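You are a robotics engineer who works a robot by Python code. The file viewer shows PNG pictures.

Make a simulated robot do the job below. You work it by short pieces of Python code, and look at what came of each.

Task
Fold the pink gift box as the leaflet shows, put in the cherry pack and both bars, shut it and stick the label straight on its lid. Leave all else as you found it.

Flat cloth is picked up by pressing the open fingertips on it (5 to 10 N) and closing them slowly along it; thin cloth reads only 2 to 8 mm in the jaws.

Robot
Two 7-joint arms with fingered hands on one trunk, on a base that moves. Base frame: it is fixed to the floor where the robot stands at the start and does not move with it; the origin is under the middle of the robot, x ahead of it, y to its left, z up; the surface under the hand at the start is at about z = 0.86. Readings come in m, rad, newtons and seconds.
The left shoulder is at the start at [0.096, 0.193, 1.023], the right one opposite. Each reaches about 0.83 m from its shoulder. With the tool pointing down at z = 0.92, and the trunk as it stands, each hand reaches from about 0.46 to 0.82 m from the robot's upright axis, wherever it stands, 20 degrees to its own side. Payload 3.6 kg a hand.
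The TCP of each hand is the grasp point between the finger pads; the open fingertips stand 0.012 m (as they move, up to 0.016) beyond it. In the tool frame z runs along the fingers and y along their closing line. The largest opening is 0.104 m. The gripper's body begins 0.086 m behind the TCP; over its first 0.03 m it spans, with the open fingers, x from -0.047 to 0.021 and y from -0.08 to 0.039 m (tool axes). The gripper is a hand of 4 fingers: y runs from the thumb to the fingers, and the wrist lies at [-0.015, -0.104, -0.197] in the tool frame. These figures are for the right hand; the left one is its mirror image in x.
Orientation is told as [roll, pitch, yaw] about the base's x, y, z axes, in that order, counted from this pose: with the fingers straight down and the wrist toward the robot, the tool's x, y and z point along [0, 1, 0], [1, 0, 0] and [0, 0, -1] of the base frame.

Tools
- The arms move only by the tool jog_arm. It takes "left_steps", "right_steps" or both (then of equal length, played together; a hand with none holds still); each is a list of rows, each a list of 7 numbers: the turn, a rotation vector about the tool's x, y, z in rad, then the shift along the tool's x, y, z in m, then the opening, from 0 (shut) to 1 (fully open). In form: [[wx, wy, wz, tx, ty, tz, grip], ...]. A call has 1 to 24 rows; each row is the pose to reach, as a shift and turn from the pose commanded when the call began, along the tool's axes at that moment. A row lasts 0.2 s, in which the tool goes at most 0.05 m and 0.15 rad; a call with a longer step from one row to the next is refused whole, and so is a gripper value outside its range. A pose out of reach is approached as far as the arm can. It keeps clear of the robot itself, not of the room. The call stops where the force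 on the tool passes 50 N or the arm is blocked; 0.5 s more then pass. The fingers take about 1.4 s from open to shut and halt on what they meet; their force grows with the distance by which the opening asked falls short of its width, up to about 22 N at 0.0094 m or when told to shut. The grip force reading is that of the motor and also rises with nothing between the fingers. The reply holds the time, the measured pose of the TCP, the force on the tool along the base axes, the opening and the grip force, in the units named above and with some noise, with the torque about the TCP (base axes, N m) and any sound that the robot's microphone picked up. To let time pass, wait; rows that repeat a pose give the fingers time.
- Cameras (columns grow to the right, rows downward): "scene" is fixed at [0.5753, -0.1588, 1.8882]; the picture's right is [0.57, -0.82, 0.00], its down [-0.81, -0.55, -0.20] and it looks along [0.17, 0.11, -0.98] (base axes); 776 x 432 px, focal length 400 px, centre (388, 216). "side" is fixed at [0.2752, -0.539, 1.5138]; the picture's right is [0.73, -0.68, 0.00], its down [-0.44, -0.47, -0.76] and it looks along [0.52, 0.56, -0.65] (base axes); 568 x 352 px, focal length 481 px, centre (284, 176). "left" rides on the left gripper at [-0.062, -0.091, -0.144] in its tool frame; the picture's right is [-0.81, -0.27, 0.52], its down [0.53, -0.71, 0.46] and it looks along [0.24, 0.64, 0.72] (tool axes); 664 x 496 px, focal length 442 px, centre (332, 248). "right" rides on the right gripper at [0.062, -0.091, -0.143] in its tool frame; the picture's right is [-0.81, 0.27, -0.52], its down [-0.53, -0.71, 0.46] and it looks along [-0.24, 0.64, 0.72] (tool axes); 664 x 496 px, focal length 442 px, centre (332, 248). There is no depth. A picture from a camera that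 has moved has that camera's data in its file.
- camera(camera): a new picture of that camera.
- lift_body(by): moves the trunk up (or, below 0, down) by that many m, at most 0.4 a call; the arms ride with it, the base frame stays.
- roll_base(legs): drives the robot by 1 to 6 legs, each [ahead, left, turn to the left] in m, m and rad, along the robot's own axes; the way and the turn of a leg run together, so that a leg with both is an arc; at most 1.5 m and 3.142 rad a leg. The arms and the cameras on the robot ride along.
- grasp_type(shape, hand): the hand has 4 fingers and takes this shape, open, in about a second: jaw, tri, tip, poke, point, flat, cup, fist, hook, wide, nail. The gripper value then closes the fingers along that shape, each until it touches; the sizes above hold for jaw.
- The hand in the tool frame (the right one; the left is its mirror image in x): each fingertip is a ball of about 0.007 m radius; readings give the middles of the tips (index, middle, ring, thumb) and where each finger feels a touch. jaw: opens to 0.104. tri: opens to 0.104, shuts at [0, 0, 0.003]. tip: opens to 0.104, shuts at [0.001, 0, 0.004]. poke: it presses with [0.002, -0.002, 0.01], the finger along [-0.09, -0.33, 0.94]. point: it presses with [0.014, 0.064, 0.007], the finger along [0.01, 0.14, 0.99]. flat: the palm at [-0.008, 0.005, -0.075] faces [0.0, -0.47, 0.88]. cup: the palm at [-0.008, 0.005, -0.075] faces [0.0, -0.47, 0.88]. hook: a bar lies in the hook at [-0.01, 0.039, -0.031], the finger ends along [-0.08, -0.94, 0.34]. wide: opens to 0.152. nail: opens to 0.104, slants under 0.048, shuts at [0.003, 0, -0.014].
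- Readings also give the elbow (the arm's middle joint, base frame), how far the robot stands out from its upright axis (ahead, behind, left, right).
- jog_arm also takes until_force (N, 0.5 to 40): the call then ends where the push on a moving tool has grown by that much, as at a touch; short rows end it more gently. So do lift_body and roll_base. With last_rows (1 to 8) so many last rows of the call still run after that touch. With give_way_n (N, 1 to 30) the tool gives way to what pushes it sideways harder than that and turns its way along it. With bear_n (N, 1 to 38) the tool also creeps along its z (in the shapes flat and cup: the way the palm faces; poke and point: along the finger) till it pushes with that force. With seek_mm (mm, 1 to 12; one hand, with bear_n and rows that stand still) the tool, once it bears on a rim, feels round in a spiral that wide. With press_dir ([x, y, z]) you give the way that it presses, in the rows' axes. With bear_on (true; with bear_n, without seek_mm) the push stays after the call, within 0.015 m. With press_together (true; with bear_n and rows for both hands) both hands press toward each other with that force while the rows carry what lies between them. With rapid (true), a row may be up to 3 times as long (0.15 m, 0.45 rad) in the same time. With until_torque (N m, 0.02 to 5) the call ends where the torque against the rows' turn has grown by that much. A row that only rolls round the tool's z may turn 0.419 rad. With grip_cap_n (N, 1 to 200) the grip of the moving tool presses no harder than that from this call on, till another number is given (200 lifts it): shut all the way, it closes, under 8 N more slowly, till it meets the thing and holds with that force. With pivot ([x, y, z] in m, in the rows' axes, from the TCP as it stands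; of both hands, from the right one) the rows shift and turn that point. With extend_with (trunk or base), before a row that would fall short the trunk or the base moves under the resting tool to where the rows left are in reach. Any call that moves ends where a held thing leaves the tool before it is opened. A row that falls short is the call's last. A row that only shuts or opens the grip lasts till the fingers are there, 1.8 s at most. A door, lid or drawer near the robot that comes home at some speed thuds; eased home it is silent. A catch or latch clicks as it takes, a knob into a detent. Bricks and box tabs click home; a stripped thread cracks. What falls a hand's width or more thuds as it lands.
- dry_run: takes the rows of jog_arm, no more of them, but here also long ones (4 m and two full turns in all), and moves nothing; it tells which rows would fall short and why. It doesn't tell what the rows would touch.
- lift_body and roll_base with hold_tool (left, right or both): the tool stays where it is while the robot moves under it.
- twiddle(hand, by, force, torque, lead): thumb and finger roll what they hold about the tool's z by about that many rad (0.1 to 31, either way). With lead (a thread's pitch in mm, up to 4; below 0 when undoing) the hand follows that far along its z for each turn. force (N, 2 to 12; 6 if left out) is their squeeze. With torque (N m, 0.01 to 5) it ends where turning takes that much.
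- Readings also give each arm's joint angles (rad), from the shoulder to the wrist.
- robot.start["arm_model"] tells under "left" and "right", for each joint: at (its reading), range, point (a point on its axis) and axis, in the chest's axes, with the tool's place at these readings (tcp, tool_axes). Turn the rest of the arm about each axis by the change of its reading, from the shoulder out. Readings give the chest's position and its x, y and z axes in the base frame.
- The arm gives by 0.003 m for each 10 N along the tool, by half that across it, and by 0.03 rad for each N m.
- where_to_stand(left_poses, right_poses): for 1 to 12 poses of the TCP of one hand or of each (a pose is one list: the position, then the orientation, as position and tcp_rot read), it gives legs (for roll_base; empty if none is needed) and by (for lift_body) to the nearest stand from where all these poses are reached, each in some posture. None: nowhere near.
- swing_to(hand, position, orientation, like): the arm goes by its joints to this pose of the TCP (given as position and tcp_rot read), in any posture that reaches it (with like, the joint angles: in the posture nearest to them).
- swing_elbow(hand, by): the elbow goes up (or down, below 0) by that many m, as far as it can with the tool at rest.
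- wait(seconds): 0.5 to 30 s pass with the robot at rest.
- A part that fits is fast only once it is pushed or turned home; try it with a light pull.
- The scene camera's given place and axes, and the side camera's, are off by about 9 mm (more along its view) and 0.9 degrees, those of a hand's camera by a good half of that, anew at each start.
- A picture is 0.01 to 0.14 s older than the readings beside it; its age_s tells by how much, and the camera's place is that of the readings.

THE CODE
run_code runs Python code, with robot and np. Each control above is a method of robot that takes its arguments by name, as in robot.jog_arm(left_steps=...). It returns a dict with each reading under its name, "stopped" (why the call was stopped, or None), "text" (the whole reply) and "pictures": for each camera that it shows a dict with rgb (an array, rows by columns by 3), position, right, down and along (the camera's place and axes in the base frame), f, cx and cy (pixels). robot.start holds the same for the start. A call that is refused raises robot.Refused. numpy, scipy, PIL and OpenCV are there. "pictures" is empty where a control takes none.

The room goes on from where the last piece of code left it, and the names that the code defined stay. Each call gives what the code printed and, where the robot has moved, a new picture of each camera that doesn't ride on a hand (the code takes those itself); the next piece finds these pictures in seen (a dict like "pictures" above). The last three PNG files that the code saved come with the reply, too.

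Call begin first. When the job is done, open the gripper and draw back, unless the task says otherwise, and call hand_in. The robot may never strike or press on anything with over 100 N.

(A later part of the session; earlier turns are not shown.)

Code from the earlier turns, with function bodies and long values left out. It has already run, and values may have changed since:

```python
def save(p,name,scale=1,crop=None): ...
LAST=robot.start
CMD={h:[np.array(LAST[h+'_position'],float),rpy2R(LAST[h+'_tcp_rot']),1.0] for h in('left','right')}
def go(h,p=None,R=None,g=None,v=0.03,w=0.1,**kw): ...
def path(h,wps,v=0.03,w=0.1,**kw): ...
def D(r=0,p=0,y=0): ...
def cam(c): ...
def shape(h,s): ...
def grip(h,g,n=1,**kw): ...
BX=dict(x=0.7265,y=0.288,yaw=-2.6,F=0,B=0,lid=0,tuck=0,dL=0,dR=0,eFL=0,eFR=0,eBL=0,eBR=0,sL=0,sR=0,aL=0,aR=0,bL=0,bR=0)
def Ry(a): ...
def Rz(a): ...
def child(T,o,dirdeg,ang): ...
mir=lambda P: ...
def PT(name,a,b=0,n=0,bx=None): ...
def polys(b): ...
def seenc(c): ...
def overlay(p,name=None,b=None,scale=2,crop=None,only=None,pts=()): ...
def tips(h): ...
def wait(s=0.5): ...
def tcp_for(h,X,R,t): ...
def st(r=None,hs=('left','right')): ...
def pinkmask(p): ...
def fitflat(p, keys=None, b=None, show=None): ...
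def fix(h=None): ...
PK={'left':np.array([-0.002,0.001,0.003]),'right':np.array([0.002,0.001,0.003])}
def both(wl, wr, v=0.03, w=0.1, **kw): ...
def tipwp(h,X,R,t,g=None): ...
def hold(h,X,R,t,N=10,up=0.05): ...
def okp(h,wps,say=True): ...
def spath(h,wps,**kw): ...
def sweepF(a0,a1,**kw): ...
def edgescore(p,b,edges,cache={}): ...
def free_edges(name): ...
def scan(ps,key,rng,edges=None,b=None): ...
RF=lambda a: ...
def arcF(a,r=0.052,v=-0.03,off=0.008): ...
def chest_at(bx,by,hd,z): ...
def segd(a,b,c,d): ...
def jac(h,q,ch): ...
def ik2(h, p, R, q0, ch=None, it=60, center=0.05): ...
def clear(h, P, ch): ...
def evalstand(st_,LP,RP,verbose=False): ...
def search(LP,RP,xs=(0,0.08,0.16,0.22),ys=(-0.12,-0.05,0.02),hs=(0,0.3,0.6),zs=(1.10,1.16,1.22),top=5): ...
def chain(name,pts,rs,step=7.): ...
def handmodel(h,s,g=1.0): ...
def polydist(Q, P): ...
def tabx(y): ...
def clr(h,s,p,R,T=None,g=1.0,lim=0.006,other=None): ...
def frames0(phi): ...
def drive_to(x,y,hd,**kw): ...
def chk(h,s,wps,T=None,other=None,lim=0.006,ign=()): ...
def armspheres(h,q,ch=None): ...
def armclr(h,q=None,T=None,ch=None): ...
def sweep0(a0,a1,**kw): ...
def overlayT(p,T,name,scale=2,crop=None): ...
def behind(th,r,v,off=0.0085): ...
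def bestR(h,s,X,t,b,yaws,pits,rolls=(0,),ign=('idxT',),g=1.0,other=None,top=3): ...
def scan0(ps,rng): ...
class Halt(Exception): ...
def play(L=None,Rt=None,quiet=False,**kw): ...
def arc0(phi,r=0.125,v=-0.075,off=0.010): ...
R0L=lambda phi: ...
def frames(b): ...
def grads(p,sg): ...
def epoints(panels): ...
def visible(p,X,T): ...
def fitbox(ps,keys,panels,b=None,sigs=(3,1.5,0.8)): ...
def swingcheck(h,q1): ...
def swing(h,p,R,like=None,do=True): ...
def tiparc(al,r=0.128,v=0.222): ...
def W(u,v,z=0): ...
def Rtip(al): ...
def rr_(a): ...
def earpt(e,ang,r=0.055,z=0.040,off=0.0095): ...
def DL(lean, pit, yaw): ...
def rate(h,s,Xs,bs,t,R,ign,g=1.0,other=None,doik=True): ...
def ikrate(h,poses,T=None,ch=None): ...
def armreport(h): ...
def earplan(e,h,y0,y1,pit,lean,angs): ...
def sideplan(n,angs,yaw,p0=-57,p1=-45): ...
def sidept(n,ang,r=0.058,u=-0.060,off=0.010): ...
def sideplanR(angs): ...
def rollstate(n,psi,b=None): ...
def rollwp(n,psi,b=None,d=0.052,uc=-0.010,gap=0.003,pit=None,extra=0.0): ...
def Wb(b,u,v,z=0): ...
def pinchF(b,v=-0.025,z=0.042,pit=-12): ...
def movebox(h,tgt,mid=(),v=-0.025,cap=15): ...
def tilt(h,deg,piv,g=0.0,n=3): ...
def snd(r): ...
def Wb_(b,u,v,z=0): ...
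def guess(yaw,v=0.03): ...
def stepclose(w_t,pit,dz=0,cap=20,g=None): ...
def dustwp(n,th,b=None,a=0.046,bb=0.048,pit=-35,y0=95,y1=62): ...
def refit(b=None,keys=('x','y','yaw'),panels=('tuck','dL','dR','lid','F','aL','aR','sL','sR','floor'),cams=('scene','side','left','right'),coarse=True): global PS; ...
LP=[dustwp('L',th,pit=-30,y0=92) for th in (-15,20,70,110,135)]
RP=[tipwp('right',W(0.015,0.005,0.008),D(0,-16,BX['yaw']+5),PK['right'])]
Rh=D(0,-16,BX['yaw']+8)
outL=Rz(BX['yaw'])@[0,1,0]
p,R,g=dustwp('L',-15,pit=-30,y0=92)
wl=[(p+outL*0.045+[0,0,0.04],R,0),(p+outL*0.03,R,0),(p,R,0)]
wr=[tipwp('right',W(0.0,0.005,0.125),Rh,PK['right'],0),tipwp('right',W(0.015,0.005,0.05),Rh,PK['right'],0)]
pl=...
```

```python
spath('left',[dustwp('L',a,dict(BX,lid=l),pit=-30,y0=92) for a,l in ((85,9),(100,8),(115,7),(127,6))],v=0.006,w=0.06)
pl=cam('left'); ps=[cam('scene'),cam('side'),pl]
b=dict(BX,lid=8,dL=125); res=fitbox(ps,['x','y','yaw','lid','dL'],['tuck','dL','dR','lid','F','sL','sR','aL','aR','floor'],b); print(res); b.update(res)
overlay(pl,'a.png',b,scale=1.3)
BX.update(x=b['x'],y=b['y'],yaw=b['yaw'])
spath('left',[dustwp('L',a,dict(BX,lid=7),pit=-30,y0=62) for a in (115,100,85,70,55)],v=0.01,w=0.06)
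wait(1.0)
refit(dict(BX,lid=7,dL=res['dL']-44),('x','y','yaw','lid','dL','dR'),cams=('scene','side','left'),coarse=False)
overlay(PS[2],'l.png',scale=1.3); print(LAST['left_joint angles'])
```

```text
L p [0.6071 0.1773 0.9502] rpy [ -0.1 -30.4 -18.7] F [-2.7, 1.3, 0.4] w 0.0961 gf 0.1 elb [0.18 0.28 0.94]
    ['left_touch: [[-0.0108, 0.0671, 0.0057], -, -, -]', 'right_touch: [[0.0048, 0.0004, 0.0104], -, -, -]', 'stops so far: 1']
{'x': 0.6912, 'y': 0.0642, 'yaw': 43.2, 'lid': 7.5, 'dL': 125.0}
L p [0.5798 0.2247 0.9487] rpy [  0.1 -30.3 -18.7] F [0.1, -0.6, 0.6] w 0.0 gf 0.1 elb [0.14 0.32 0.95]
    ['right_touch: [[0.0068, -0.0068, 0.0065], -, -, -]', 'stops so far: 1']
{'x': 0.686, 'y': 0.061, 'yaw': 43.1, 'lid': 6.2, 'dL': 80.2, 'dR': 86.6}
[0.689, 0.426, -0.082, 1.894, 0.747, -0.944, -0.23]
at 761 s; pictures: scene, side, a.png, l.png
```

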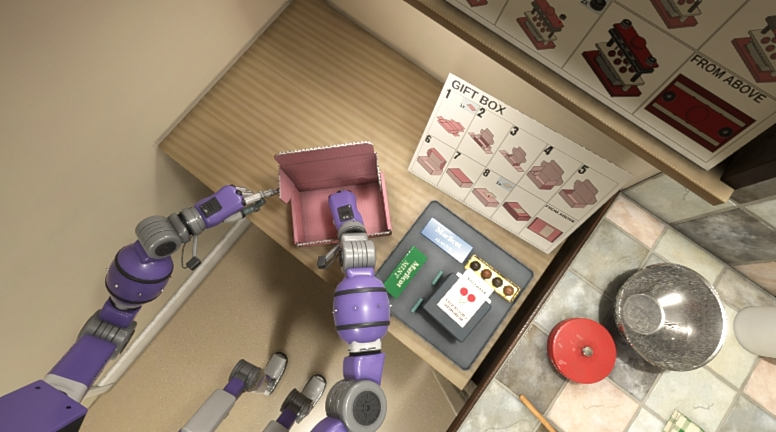

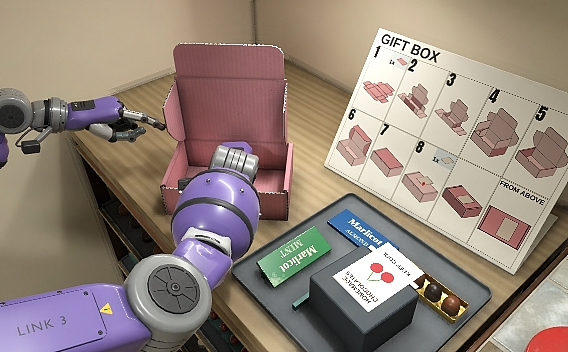

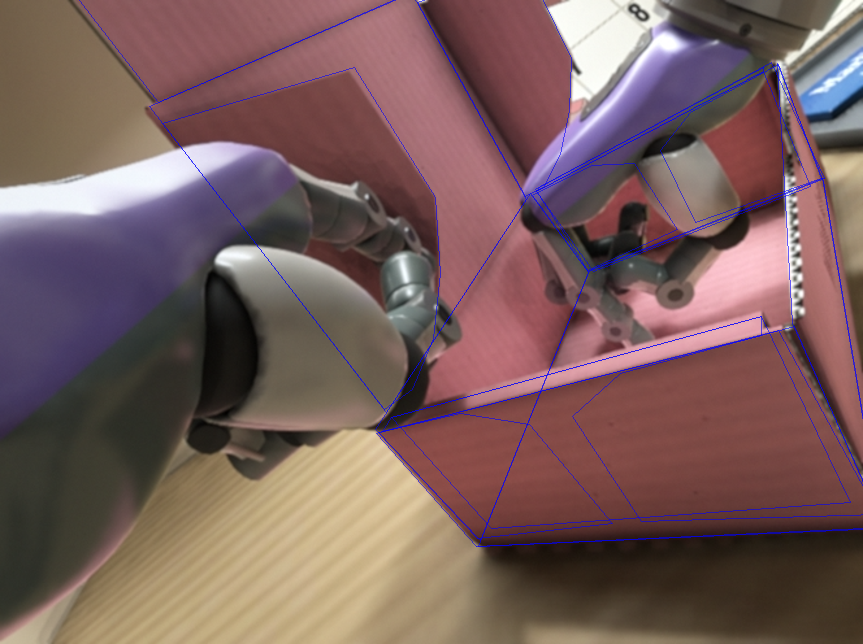

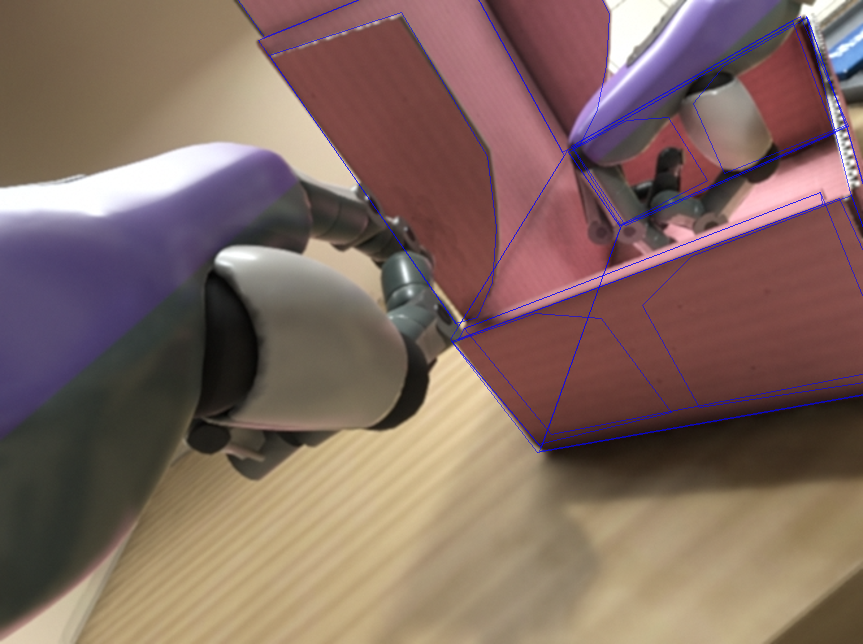

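```python
spath('left',[dustwp('L',a,dict(BX,lid=6),pit=-30,y0=62) for a in (70,90,110,122)]+[dustwp('L',134,dict(BX,lid=4),pit=-30)],v=0.008,w=0.06)
pl=cam('left'); ps=[cam('scene'),cam('side'),pl]
b=dict(BX,lid=7,dL=130); res=fitbox(ps,['x','y','yaw','lid','dL'],['tuck','dL','dR','lid','F','sL','sR','aL','aR','floor'],b,sigs=(5,3,1.5,0.8)); print(res)
BX.update(x=res['x'],y=res['y'],yaw=res['yaw'])
spath('left',[dustwp('L',a,dict(BX,lid=7),pit=-30,y0=62) for a in (120,105,90,70,55)],v=0.01,w=0.06)
wait(1.0)
refit(dict(BX,lid=6,dL=res['dL']-45),('x','y','yaw','lid','dL','dR'),cams=('scene','side','left'))
overlay(PS[2],'l.png',scale=1.3)
```

```text
L p [0.6115 0.1768 0.9508] rpy [  0.  -30.3 -18.8] F [-3.7, 1.4, -0.7] w 0.0961 gf 0.0 elb [0.18 0.28 0.94]
    ['left_touch: [[-0.0098, 0.0672, 0.0067], -, -, -]', 'right_touch: [[0.0067, -0.0066, 0.0066], -, -, -]', 'stops so far: 1']
{'x': 0.6867, 'y': 0.0613, 'yaw': 42.9, 'lid': 4.3, 'dL': 135.1}
L p [0.5745 0.2226 0.9477] rpy [  0.1 -30.3 -18.8] F [0.0, -0.4, 0.5] w 0.0961 gf 0.0 elb [0.14 0.32 0.94]
    ['right_touch: [[0.0068, -0.0067, 0.0081], -, -, -]', 'stops so far: 1']
{'x': 0.6874, 'y': 0.062, 'yaw': 43.1, 'lid': 5.5, 'dL': 89.0, 'dR': 87.9}
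at 768 s; pictures: scene, side, l.png
```

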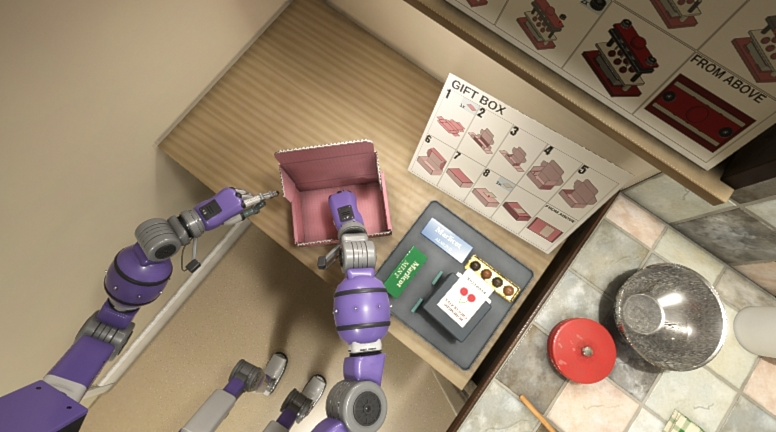

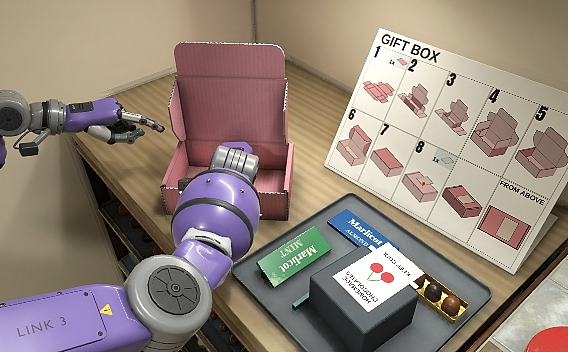

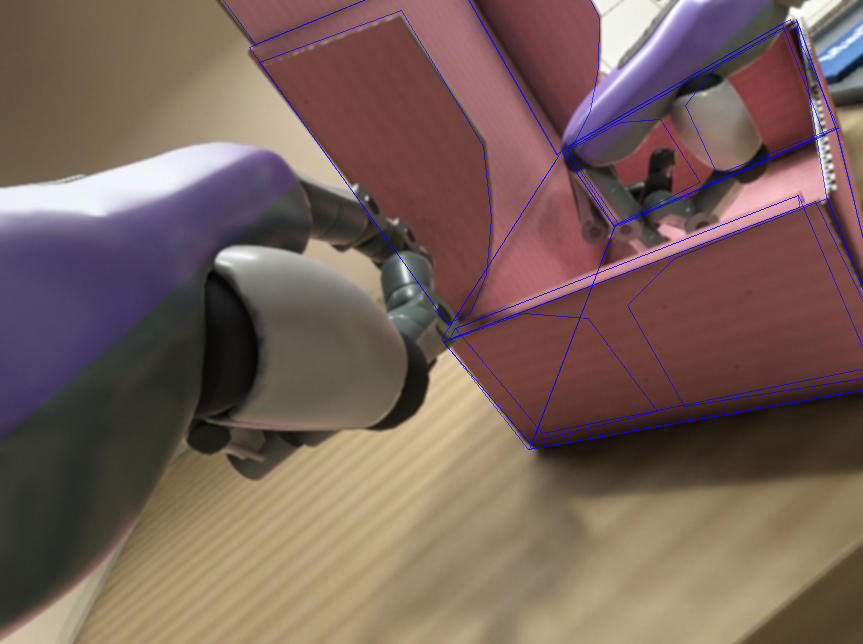

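```python
p,R,g=CMD['left']
spath('left',[(p+outL*0.04+[0,0,0.02],R,0),(np.array([0.53,0.30,1.04]),D(0,-20,-20),0)])
shape('left','poke'); grip('left',0,2,quiet=True)
p,R,g=CMD['right']
go('right',p+np.array([0,0,0.02]),R,0.0,v=0.01); fix('right')
p,R,g=CMD['right']
wr=[(p+Rz(BX['yaw'])@[-0.02,0,0.09],R,0),(p+Rz(BX['yaw'])@[-0.08,-0.02,0.13],R,0)]
print(chk('right','poke',wr)); spath('right',wr); shape('right','jaw')
TS=[(0,5.5,-10),(10,4.5,-24),(20,3,-35),(32,0,-46),(45,-3,-55),(58,-6,-59),(70,-8,-62),(85,-9,-64),(100,-10,-66)]
def tuckwp(th,lid,pit,b=None,v=-0.025,a=0.057,g=0.0):
    b=b or BX; bs=dict(b,tuck=th,lid=lid); R=D(0,pit,b['yaw'])
    return (PT('tuck',a,v,0,bs)-R@[0,0,0.003],R,g)
for bx,by,yaw in [(0.68,0.08,10),(0.68,0.08,20),(0.70,0.08,15)]:
    b=dict(BX,x=bx,y=by,yaw=yaw)
    RP=[tuckwp(*t,b) for t in TS[::2]]
    LP=[tipwp('left',Wb_(b,0.01,0.035,0.008),D(0,-16,yaw-35),PK['left'],0)]
    print(bx,by,yaw,evalstand((0.02,-0.0216,0.125,1.222),LP,RP,bx==0.68 and yaw==20))
    search(LP,RP,xs=(-0.04,0.02),ys=(-0.06,-0.02),hs=(0,0.125),zs=(1.224,1.30),top=3)
oth=('left','poke',LP[0][0],LP[0][1],0)
print(clr('left','poke',LP[0][0],LP[0][1],b,0,0.01))
for t in TS:
    p,R,g=tuckwp(*t,b); print(t,p.round(3),clr('right','jaw',p,R,dict(b,tuck=t[0],lid=t[1]),0.02,0.01,oth))
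```

```text
L p [0.5279 0.3025 1.0398] rpy [  0.2 -20.  -19.9] F [-0.8, -0.2, 0.9] w 0.0961 gf 0.0 elb [0.15 0.39 1.01]
    ['right_touch: [[0.0065, -0.0064, 0.0068], -, -, -]', 'stops so far: 1']
R p [0.6968 0.0699 0.8812] rpy [  0.  -16.1  51.3] F [0.2, 0.3, 0.1] w 0.0 gf 0.1 elb [ 0.38 -0.23  1.07]
    ['stops so far: 1']
{}
R p [0.649  0.0019 1.0127] rpy [  0.  -16.   51.3] F [-0.2, 0.1, 0.5] w 0.0 gf 0.1 elb [ 0.37 -0.34  1.12]
    ['stops so far: 1']
0.68 0.08 10 0.36316150954359017
0.37 (0.02, -0.02, 0.125, 1.224)
0.35 (0.02, -0.02, 0.125, 1.3)
0.2 (0.02, -0.06, 0.125, 1.224)
left [ 1.13  0.28 -0.65  1.33  0.45 -0.86  0.19] err 0.000 margin 0.68 clear 0.094 [0.26 0.27 1.  ]
right [ 1.91 -0.04 -0.75  0.73  0.58 -1.23  0.32] err 0.000 margin 0.36 clear 0.153 [ 0.41 -0.13  1.21]
right [ 1.6   0.21 -0.84  1.38  0.26 -1.03  0.67] err 0.000 margin 0.61 clear 0.173 [ 0.4  -0.21  1.11]
right [ 1.37  0.25 -0.82  1.5  -0.24 -0.73  0.95] err 0.000 margin 0.65 clear 0.126 [ 0.37 -0.23  1.05]
right [ 1.26  0.21 -0.77  1.47 -0.54 -0.58  1.12] err 0.000 margin 0.61 clear 0.115 [ 0.35 -0.22  1.02]
right [ 1.15  0.16 -0.7   1.42 -0.84 -0.46  1.3 ] err 0.000 margin 0.57 clear 0.095 [ 0.33 -0.21  1.  ]
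0.68 0.08 20 0.36088269265423256
0.37 (0.02, -0.02, 0.125, 1.224)
0.29 (0.02, -0.02, 0.125, 1.3)
0.11 (0.02, -0.06, 0.125, 1.224)
0.7 0.08 15 0.1255958055240568
0.14 (0.02, -0.02, 0.125, 1.224)
-0.15 (0.02, -0.02, 0.125, 1.3)
-0.19 (0.02, -0.06, 0.125, 1.224)
{'floor:idxT': 0, 'table:idxT': 3}
(0, 5.5, -10) [0.773 0.074 1.14 ] {'tuck:idx': 5, 'tuck:idxT': 0, 'tuck:mid2': 3, 'tuck:midT': 0, 'tuck:ring': 7, 'tuck:ring2': 2, 'tuck:ringT': -1, 'tuck:th2': 5, 'tuck:thT': 0}
(10, 4.5, -24) [0.766 0.072 1.139] {'tuck:idx': 5, 'tuck:idxT': 0, 'tuck:mid2': 2, 'tuck:midT': 0, 'tuck:ring': 6, 'tuck:ring2': 1, 'tuck:ringT': -1, 'tuck:th2': 6, 'tuck:thT': 0}
(20, 3, -35) [0.762 0.071 1.136] {'tuck:idx': 4, 'tuck:idxT': 0, 'tuck:mid': 10, 'tuck:mid2': 2, 'tuck:midT': 0, 'tuck:ring': 6, 'tuck:ring2': 1, 'tuck:ringT': -1, 'tuck:th2': 6, 'tuck:thT': 0}
(32, 0, -46) [0.761 0.07  1.132] {'tuck:idx': 4, 'tuck:idxT': 0, 'tuck:mid': 9, 'tuck:mid2': 2, 'tuck:midT': 0, 'tuck:ring': 6, 'tuck:ring2': 1, 'tuck:ringT': -1, 'tuck:th2': 6, 'tuck:thT': 0}
(45, -3, -55) [0.76  0.07  1.125] {'tuck:idx': 4, 'tuck:idxT': 0, 'tuck:mid': 9, 'tuck:mid2': 2, 'tuck:midT': 0, 'tuck:ring': 6, 'tuck:ring2': 1, 'tuck:ringT': -1, 'tuck:th2': 6, 'tuck:thT': 0}
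(58, -6, -59) [0.76  0.07  1.117] {'tuck:idx': 5, 'tuck:idxT': 0, 'tuck:mid2': 3, 'tuck:midT': 0, 'tuck:ring': 6, 'tuck:ring2': 2, 'tuck:ringT': -1, 'tuck:th2': 5, 'tuck:thT': 0}
(70, -8, -62) [0.759 0.07  1.108] {'tuck:idx': 6, 'tuck:idxT': 0, 'tuck:mid2': 3, 'tuck:midT': 0, 'tuck:ring': 7, 'tuck:ring2': 3, 'tuck:ringT': 0, 'tuck:th2': 5, 'tuck:thT': 0}
(85, -9, -64) [0.756 0.069 1.095] {'tuck:idx': 8, 'tuck:idxT': -1, 'tuck:mid2': 4, 'tuck:midT': -1, 'tuck:ring': 10, 'tuck:ring2': 5, 'tuck:ringT': 0, 'tuck:th2': 3, 'tuck:thT': 0}
(100, -10, -66) [0.756 0.069 1.081] {'tuck:idxT': -1, 'tuck:mid2': 5, 'tuck:midT': -1, 'tuck:ring2': 7, 'tuck:ringT': 0, 'tuck:th2': 0, 'tuck:thT': -1}
at 776 s; pictures: scene, side
```

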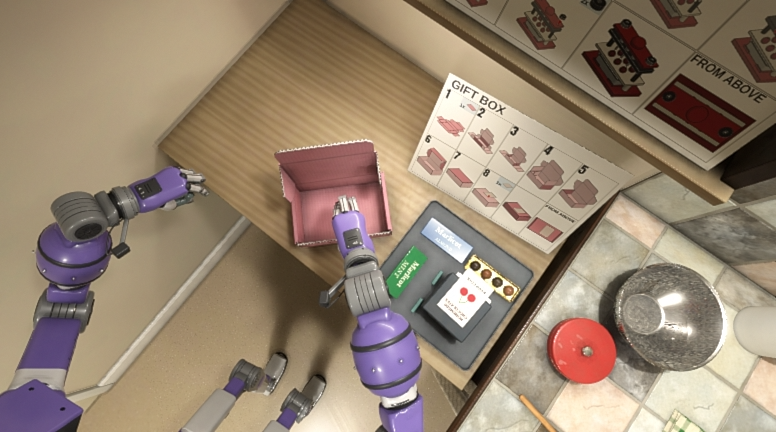

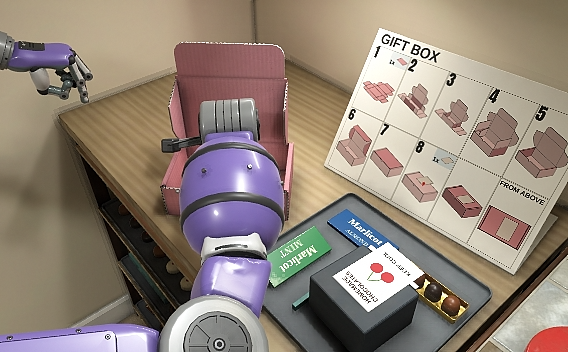

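```python
P,R=pinchF(BX,-0.025)
print(chk('right','jaw',[(P+[0,0,0.08],R,0.4),(P,R,0.4)]))
movebox('right',dict(BX,x=0.665,y=0.07,yaw=20),v=-0.025,cap=15)
refit(guess(19,-0.025),('x','y','yaw','lid','dR','dL','tuck'))
overlay(PS[0],'a.png',scale=4,crop=(220,90,420,260)); overlay(PS[2],'b.png',scale=1.3)
```

```text
{}
R p [ 0.6466 -0.0069  0.9052] rpy [  0.  -11.8  43. ] F [0.4, -0.4, 0.3] w 0.0001 gf 15.3 elb [ 0.36 -0.33  1.08]
    ['left_mean force: [-0.07, -0.09, 0.01]', 'right_mean force: [0.16, -0.04, 0.17]', 'right_touch: [[0.0051, -0.0011, 0.0034], [-0.0108, -0.0026, 0.0029], [-0.0288, -0.0012, 0.0007], [0.0004, -0.005, 0.0037]]', 'stops so far: 1']
R p [0.6002 0.0233 0.9041] rpy [  0.1 -12.   19.7] F [0.6, -0.8, 2.7] w 0.0001 gf 14.7 elb [ 0.35 -0.3   1.04]
    ['right_touch: [[0.0047, -0.0012, 0.0036], [-0.0113, -0.0027, 0.002], [-0.0265, -0.0031, 0.0001], [-0.0005, -0.004, 0.0036]]', 'stops so far: 1']
{'x': 0.6644, 'y': 0.063, 'yaw': 15.4, 'lid': 5.6, 'dR': 84.1, 'dL': 89.8, 'tuck': 0.0}
at 785 s; pictures: scene, side, a.png, b.png
```

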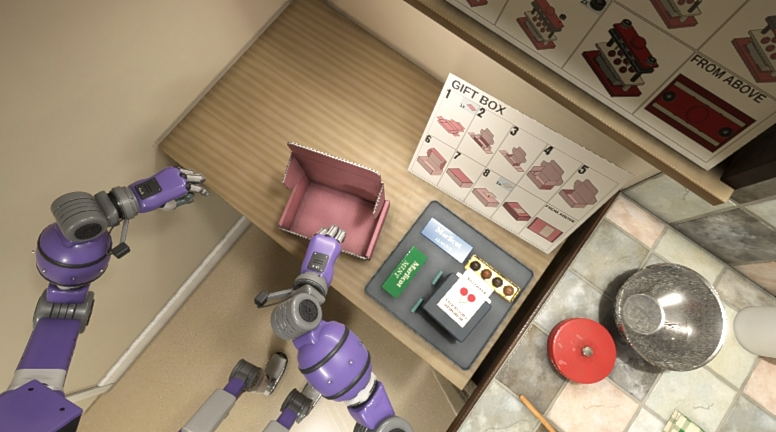

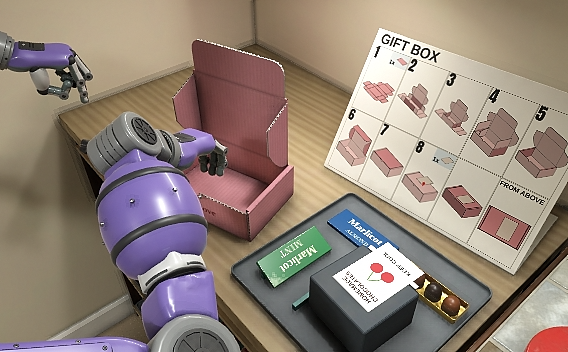

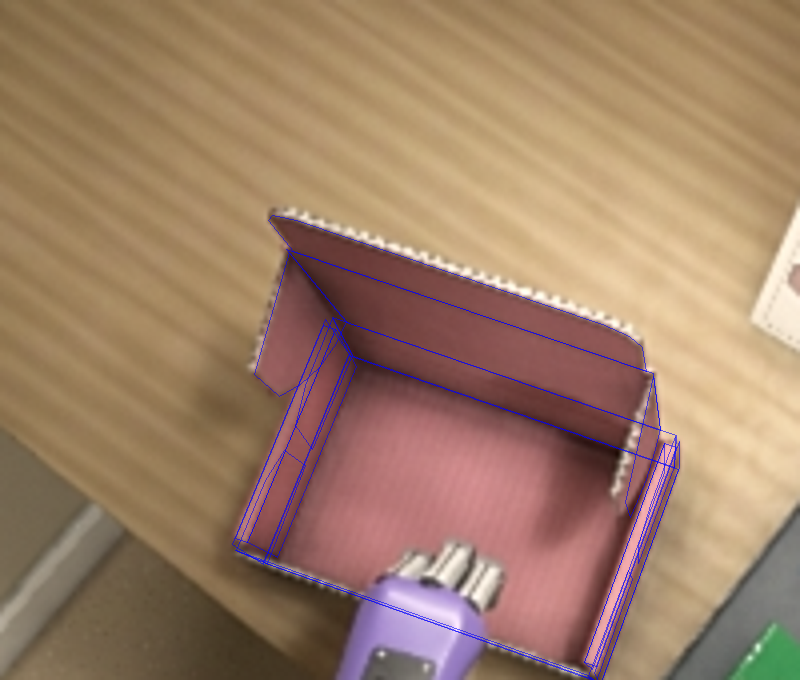

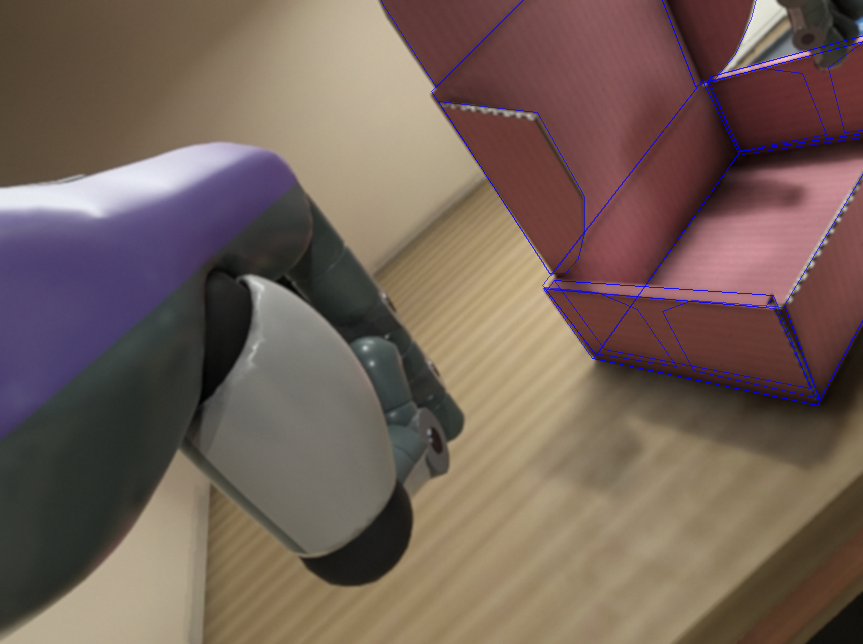

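```python
BX.update(dR=87.5,dL=89)
TS[0]=(0,5.6,-18)
p0,R0_,_=tuckwp(*TS[0]); uvec=Rz(BX['yaw'])@[1,0,0]
wr=[(p0-uvec*0.12+[0,0,0.04],R0_,0.35),(p0+[0,0,0.04],R0_,0.35)]
print(chk('right','jaw',wr+[(p0,R0_,0.35)]), okp('right',wr+[tuckwp(*t) for t in TS]))
spath('right',wr,v=0.025); print(LAST['right_joint angles'])
Rh=D(0,-16,BX['yaw']-35)
wl=[tipwp('left',W(-0.08,0.08,0.14),Rh,PK['left'],0),tipwp('left',W(-0.005,0.035,0.115),Rh,PK['left'],0)]
print(chk('left','poke',wl+[tipwp('left',W(0.01,0.035,0.05),Rh,PK['left'],0)],other=('right','jaw',*CMD['right'][:2])))
spath('left',wl,quiet=True)
hold('left',W(0.01,0.035,0.0083),Rh,PK['left'],N=28)
pr=cam('right'); overlay(pr,'r.png',scale=1.3)
```

```text
{} True
R p [0.7369 0.0593 1.1805] rpy [ -0.1 -17.5  15.2] F [-0.5, 0.6, -0.4] w 0.0363 gf 0.1 elb [ 0.41 -0.18  1.2 ]
    ['stops so far: 1']
[1.899, 0.138, -0.904, 1.098, 0.597, -1.304, 0.59]
{'dL:palm': 6}
L p [0.6654 0.1025 0.8733] rpy [  0.2 -16.9 -19.8] F [0.0, 0.9, 12.6] w 0.0001 gf 0.1 elb [0.25 0.25 0.98]
    ['left_touch: [[-0.0045, 0.0044, 0.0107], -, -, -]', 'stops so far: 1']
at 796 s; pictures: scene, side, r.png
```

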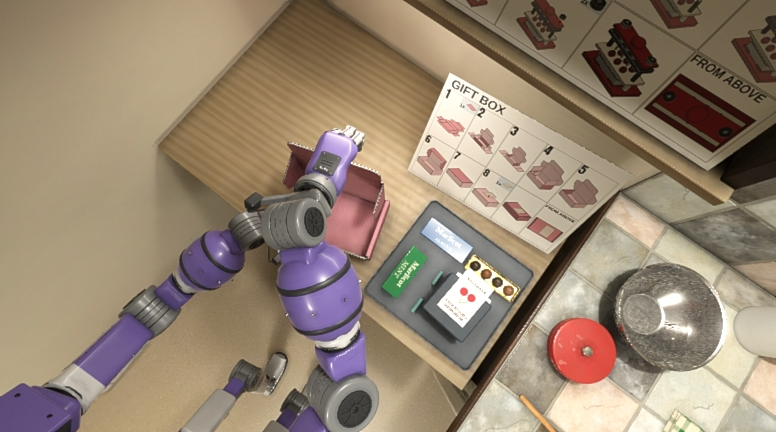

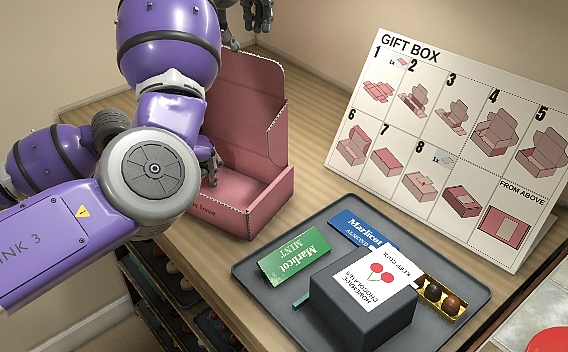

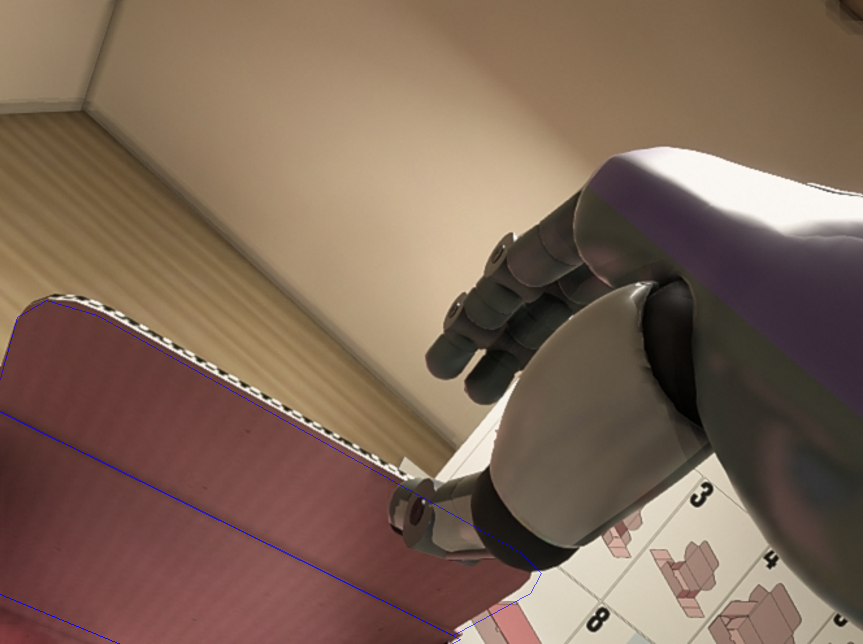

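```python
spath('right',[(p0,R0_,0.35)],v=0.015,quiet=True)
grip('right',0,1,grip_cap_n=15)
print(okp('right',[tuckwp(*t) for t in TS[1:]]))
for t in TS[1:6]:
    path('right',[tuckwp(*t)],v=0.005,w=0.05,quiet=True); print(t,LAST['right_contact_force'],LAST['right_torque'],LAST['right_grip_width'],LAST['left_contact_force'])
ps=[cam('scene'),cam('side'),cam('right')]
b=dict(BX,tuck=58,lid=-6); res=fitbox(ps,['lid','tuck'],['tuck','dL','dR','lid'],b); print(res); b.update(res)
overlay(ps[2],'r.png',b,scale=1.3); overlay(ps[1],'s.png',b,scale=3,crop=(120,0,340,260)); print(LAST['right_joint angles'])
```

```text
R p [0.7379 0.0594 1.1398] rpy [ -0.1 -17.6  15.2] F [-0.2, 0.1, -0.2] w 0.0 gf 15.5 elb [ 0.41 -0.19  1.18]
    ['left_mean force: [-0.42, -0.38, 10.98]', 'left_touch: [[-0.007, -0.0064, 0.0086], -, -, -]', 'right_mean force: [-0.05, 0.14, 0.25]', 'right_touch: [[0.0071, -0.0016, 0.0025], [-0.0114, -0.0018, 0.0026], [-0.0269, -0.0016, -0.0002], [-0.0002, -0.0059, 0.0041]]', 'stops so far: 1']
True
(10, 4.5, -24) [-0.4, -0.2, 2.8] [-0.1, 0.06, 0.15] 0.0 [0.5, -0.5, 10.8]
(20, 3, -35) [-1.3, -1.3, 5.8] [-0.11, 0.09, 0.16] 0.0 [0.4, -0.2, 10.1]
(32, 0, -46) [-0.1, -2.2, 9.6] [-0.1, 0.16, 0.18] 0.0 [-0.1, 0.7, 11.2]
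(45, -3, -55) [-0.6, -1.4, 9.3] [-0.17, 0.05, 0.14] 0.0 [-1.0, -0.3, 10.9]
(58, -6, -59) [-1.3, -0.9, 6.9] [-0.18, -0.03, 0.11] 0.0 [0.3, 0.2, 9.5]
{'lid': -4.3, 'tuck': 56.0}
[1.37, 0.333, -0.951, 1.597, -0.438, -0.831, 1.203]
at 806 s; pictures: scene, side, r.png, s.png
```

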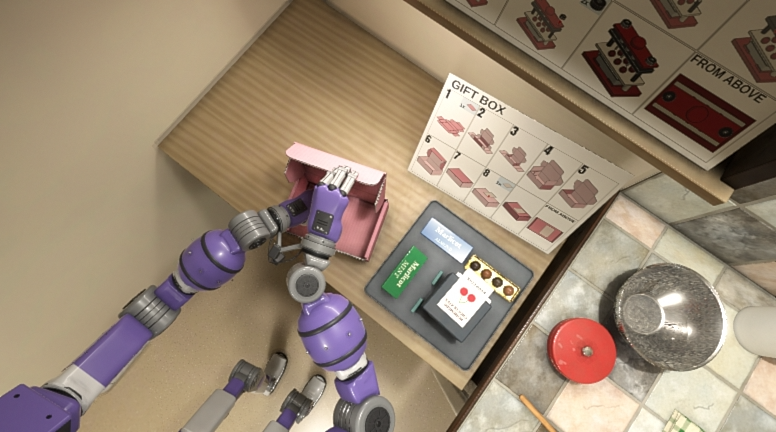

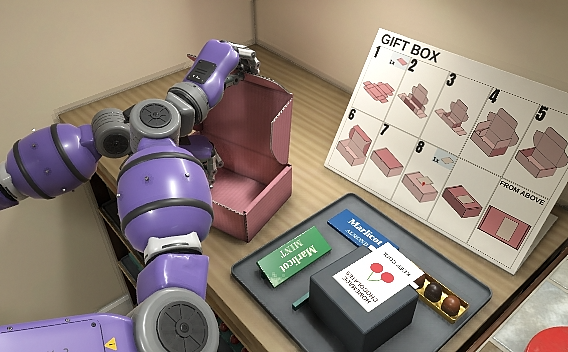

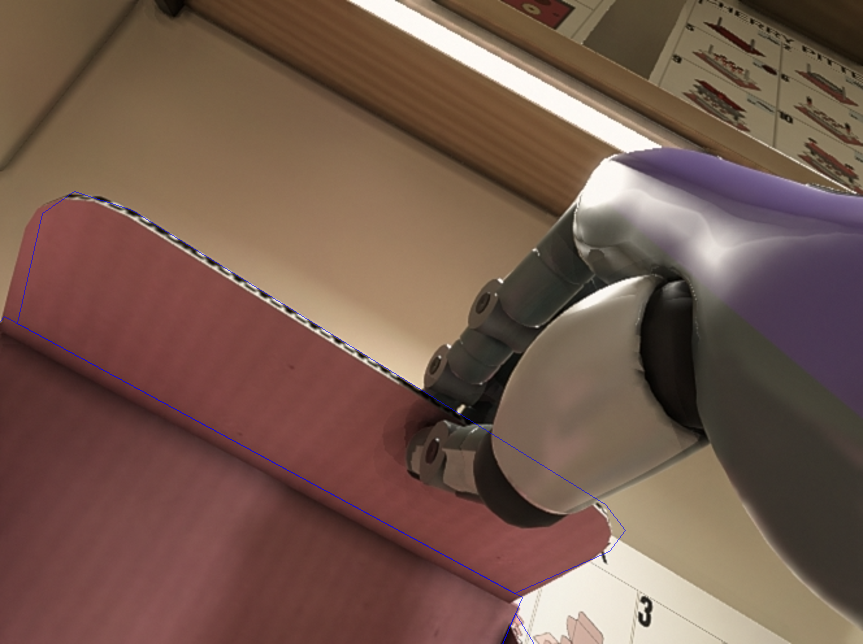

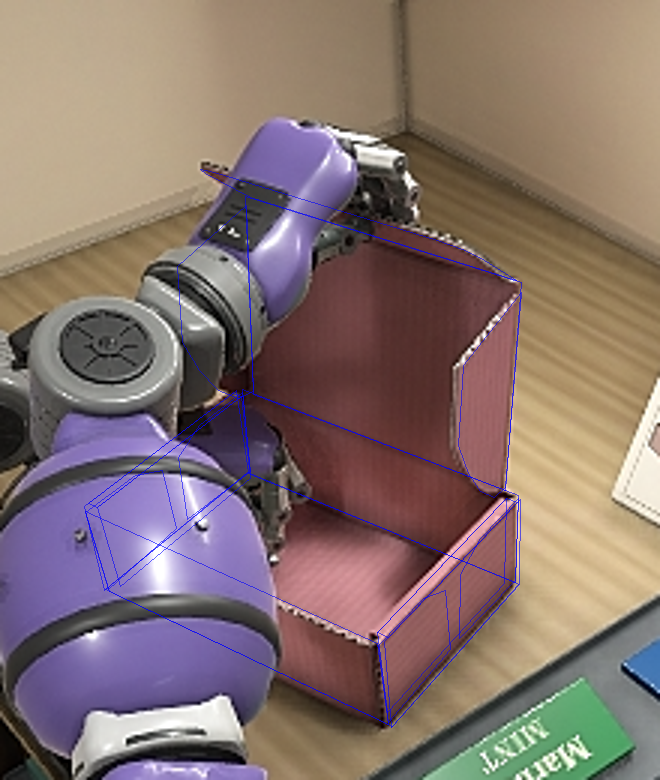

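```python
for t in TS[6:]:
    path('right',[tuckwp(*t)],v=0.005,w=0.05,quiet=True); print(t,LAST['right_contact_force'],LAST['right_torque'],LAST['right_grip_width'],LAST['left_contact_force'])
ps=[cam('scene'),cam('side'),cam('right')]
b=dict(BX,tuck=98,lid=-9); res=fitbox(ps,['x','y','yaw','lid','tuck'],['tuck','dL','dR','lid','F','sR','aR'],b); print(res); b.update(res)
overlay(ps[2],'r.png',b,scale=1.3); overlay(ps[1],'s.png',b,scale=3,crop=(120,0,340,260)); print(LAST['right_joint angles'])
```

```text
(70, -8, -62) [0.5, -0.5, 5.1] [-0.15, -0.07, 0.08] 0.0 [1.2, 0.0, 9.8]
(85, -9, -64) [-0.9, -0.5, 4.5] [-0.14, -0.09, 0.09] 0.0 [0.7, -0.2, 11.5]
(100, -10, -66) [0.6, -2.4, 6.2] [-0.09, -0.14, 0.06] 0.0 [-0.6, -0.3, 10.4]
{'x': 0.663, 'y': 0.0649, 'yaw': 15.5, 'lid': -9.7, 'tuck': 102.6}
[1.223, 0.3, -0.916, 1.538, -0.822, -0.716, 1.438]
at 809 s; pictures: scene, side, r.png, s.png
```

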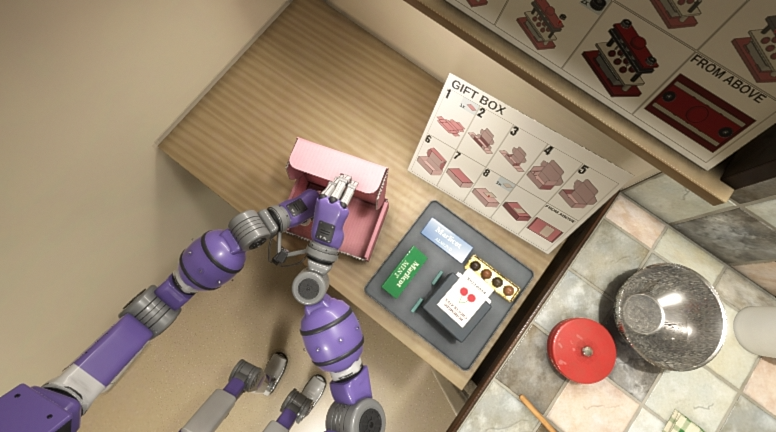

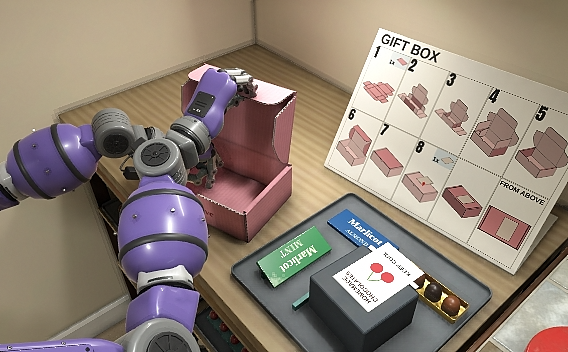

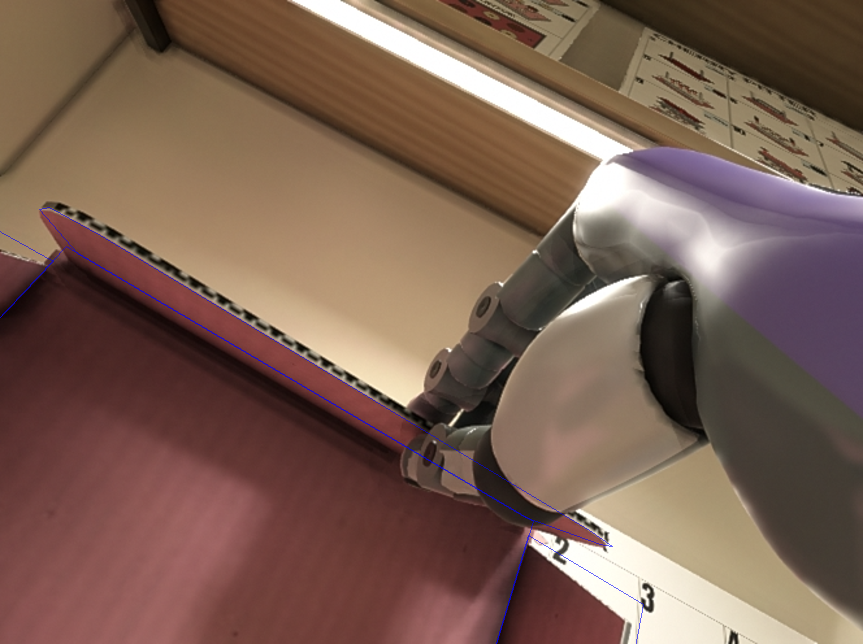

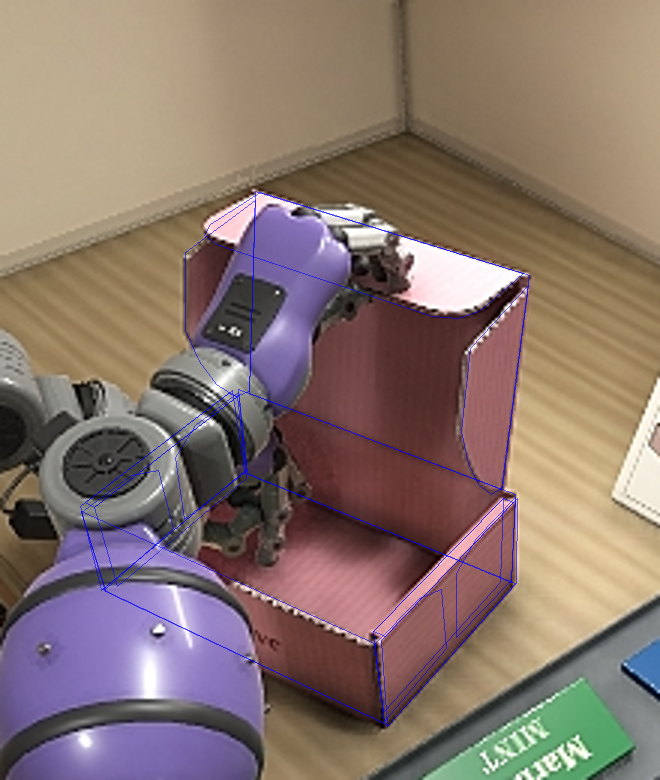

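```python
BX.update(x=b['x'],y=b['y'],yaw=b['yaw'])
path('right',[tuckwp(85,-9,-64),tuckwp(67,-7,-60)],v=0.006,w=0.05)
grip('right',0.4,2)
p,R,g=CMD['right']
spath('right',[(p-R@[0,0,0.06],R,0.4),(p-uvec*0.10+[0,-0.06,0.05],D(0,-45,20),0.4)],v=0.02)
wait(1.0)
refit(dict(BX,tuck=66,lid=-5),('x','y','yaw','lid','tuck','dL','dR'),cams=('scene','side','right'),coarse=False)
overlay(PS[2],'r.png',scale=1.3); overlay(PS[1],'s.png',scale=3,crop=(120,0,340,260)); print(LAST['right_joint angles'])
```

```text
R p [0.7225 0.0549 1.1126] rpy [ -0.1 -59.8  15.4] F [0.3, -3.6, 0.4] w 0.0 gf 15.2 elb [ 0.36 -0.25  1.04]
    ['left_touch: [[-0.0069, -0.0061, 0.008], -, -, -]', 'right_touch: [[0.0061, -0.0025, 0.0036], [-0.0102, -0.002, 0.0045], [-0.0283, -0.0027, -0.0007], [0.0001, -0.0047, 0.0028]]', 'stops so far: 1']
R p [0.7219 0.0566 1.1101] rpy [  0.3 -59.9  15.1] F [-0.6, -0.1, 0.2] w 0.0426 gf 0.0 elb [ 0.36 -0.25  1.04]
    ['left_mean force: [0.48, 0.03, 10.51]', 'left_touch: [[-0.0066, -0.0072, 0.0082], -, -, -]', 'right_mean force: [0.11, -1.19, 0.35]', 'stops so far: 1']
R p [ 0.6249 -0.0289  1.1607] rpy [  0.1 -44.6  19.4] F [-0.7, -0.6, 0.5] w 0.0426 gf 0.1 elb [ 0.35 -0.36  1.1 ]
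    ['left_touch: [[-0.0076, -0.0061, 0.0076], -, -, -]', 'stops so far: 1']
{'x': 0.6638, 'y': 0.0652, 'yaw': 15.2, 'lid': -4.5, 'tuck': 66.5, 'dL': 85.9, 'dR': 88.3}
[1.429, 0.695, -0.852, 2.14, 0.213, -1.171, 0.949]
at 816 s; pictures: scene, side, r.png, s.png
```

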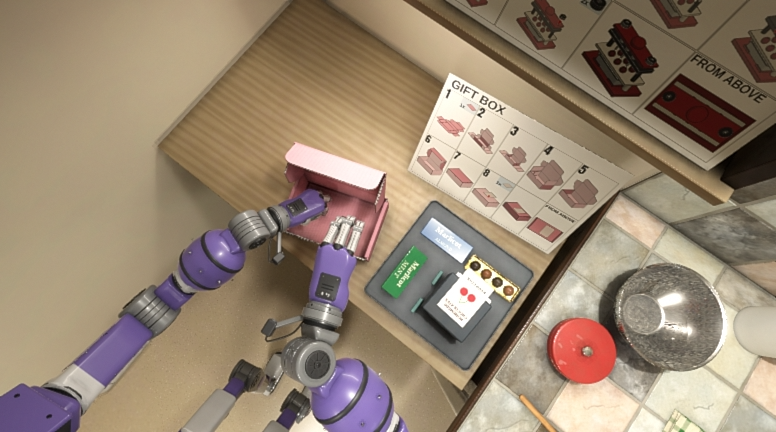

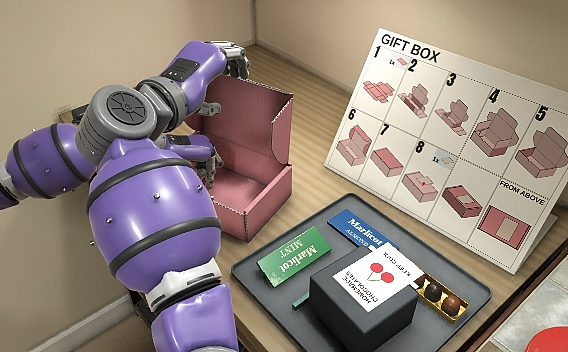

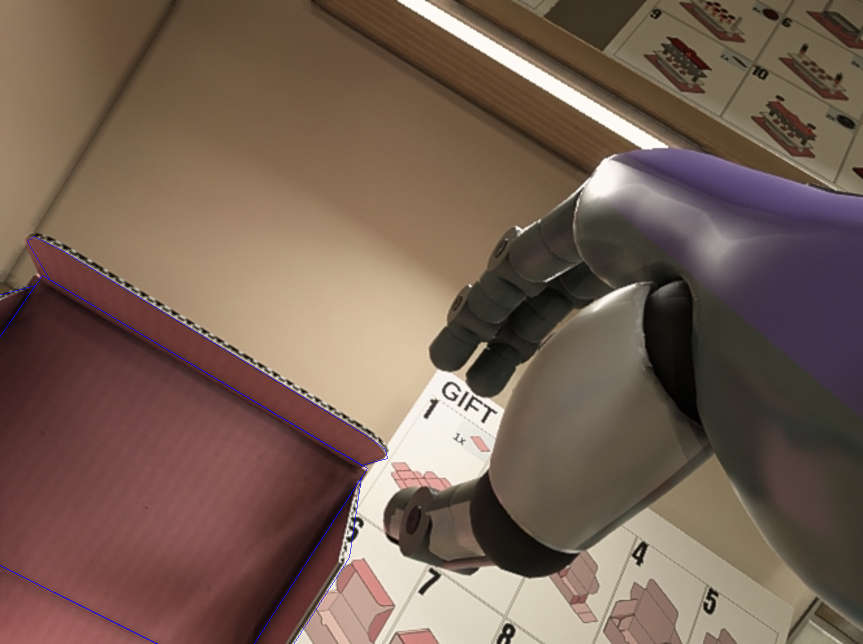

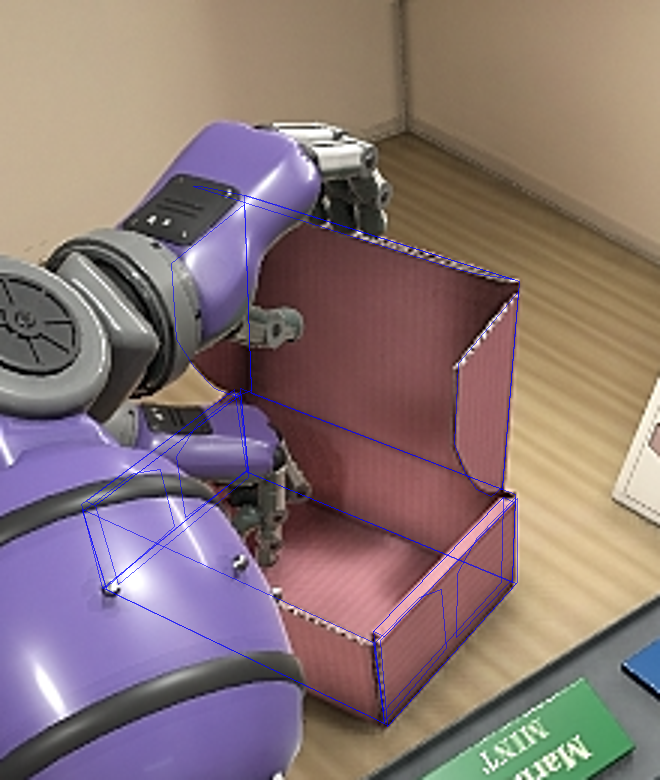

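```python
p,R,g=CMD['left']
go('left',p+np.array([0,0,0.02]),R,0.0,v=0.01,quiet=True); fix('left')
p,R,g=CMD['left']
wl=[(p-uvec*0.015+[0,0,0.105],R,0),(p-uvec*0.10+[0,0.04,0.13],R,0),(np.array([0.52,0.26,1.03]),D(0,-16,-20),0)]
print(chk('left','poke',wl,other=('right','jaw',*CMD['right'][:2]))); spath('left',wl)
V=[]
spath('right',[(np.array([0.62,-0.22,1.10]),D(0,-5,15),1.0)]); print(LAST['right_joint angles'])
wait(0.5); V.append(cam('right'))
spath('right',[(np.array([0.72,-0.38,1.06]),D(0,5,15),1.0)]); print(LAST['right_joint angles'])
wait(0.5); V.append(cam('right'))
save(V[0],'a.png',1.5); save(V[1],'b.png',1.5)
```

```text
{}
L p [0.5178 0.2603 1.028 ] rpy [  0.1 -16.3 -19.8] F [-0.2, -0.4, -0.2] w 0.0001 gf 0.1 elb [0.16 0.38 1.  ]
    ['stops so far: 1']
R p [ 0.6212 -0.2186  1.1017] rpy [ 0.1 -4.8 14.6] F [-0.7, -0.3, 0.1] w 0.0979 gf 0.0 elb [ 0.31 -0.43  1.16]
    ['stops so far: 1']
[1.585, 0.995, -0.775, 1.813, 1.082, -1.419, 0.499]
R p [ 0.7189 -0.3773  1.0612] rpy [ 0.2  5.3 15. ] F [0.5, 0.5, -0.6] w 0.0979 gf 0.1 elb [ 0.37 -0.38  1.2 ]
    ['stops so far: 1']
[1.82, 0.771, -0.815, 0.742, 1.164, -1.36, -0.302]
at 826 s; pictures: scene, side, a.png, b.png
```

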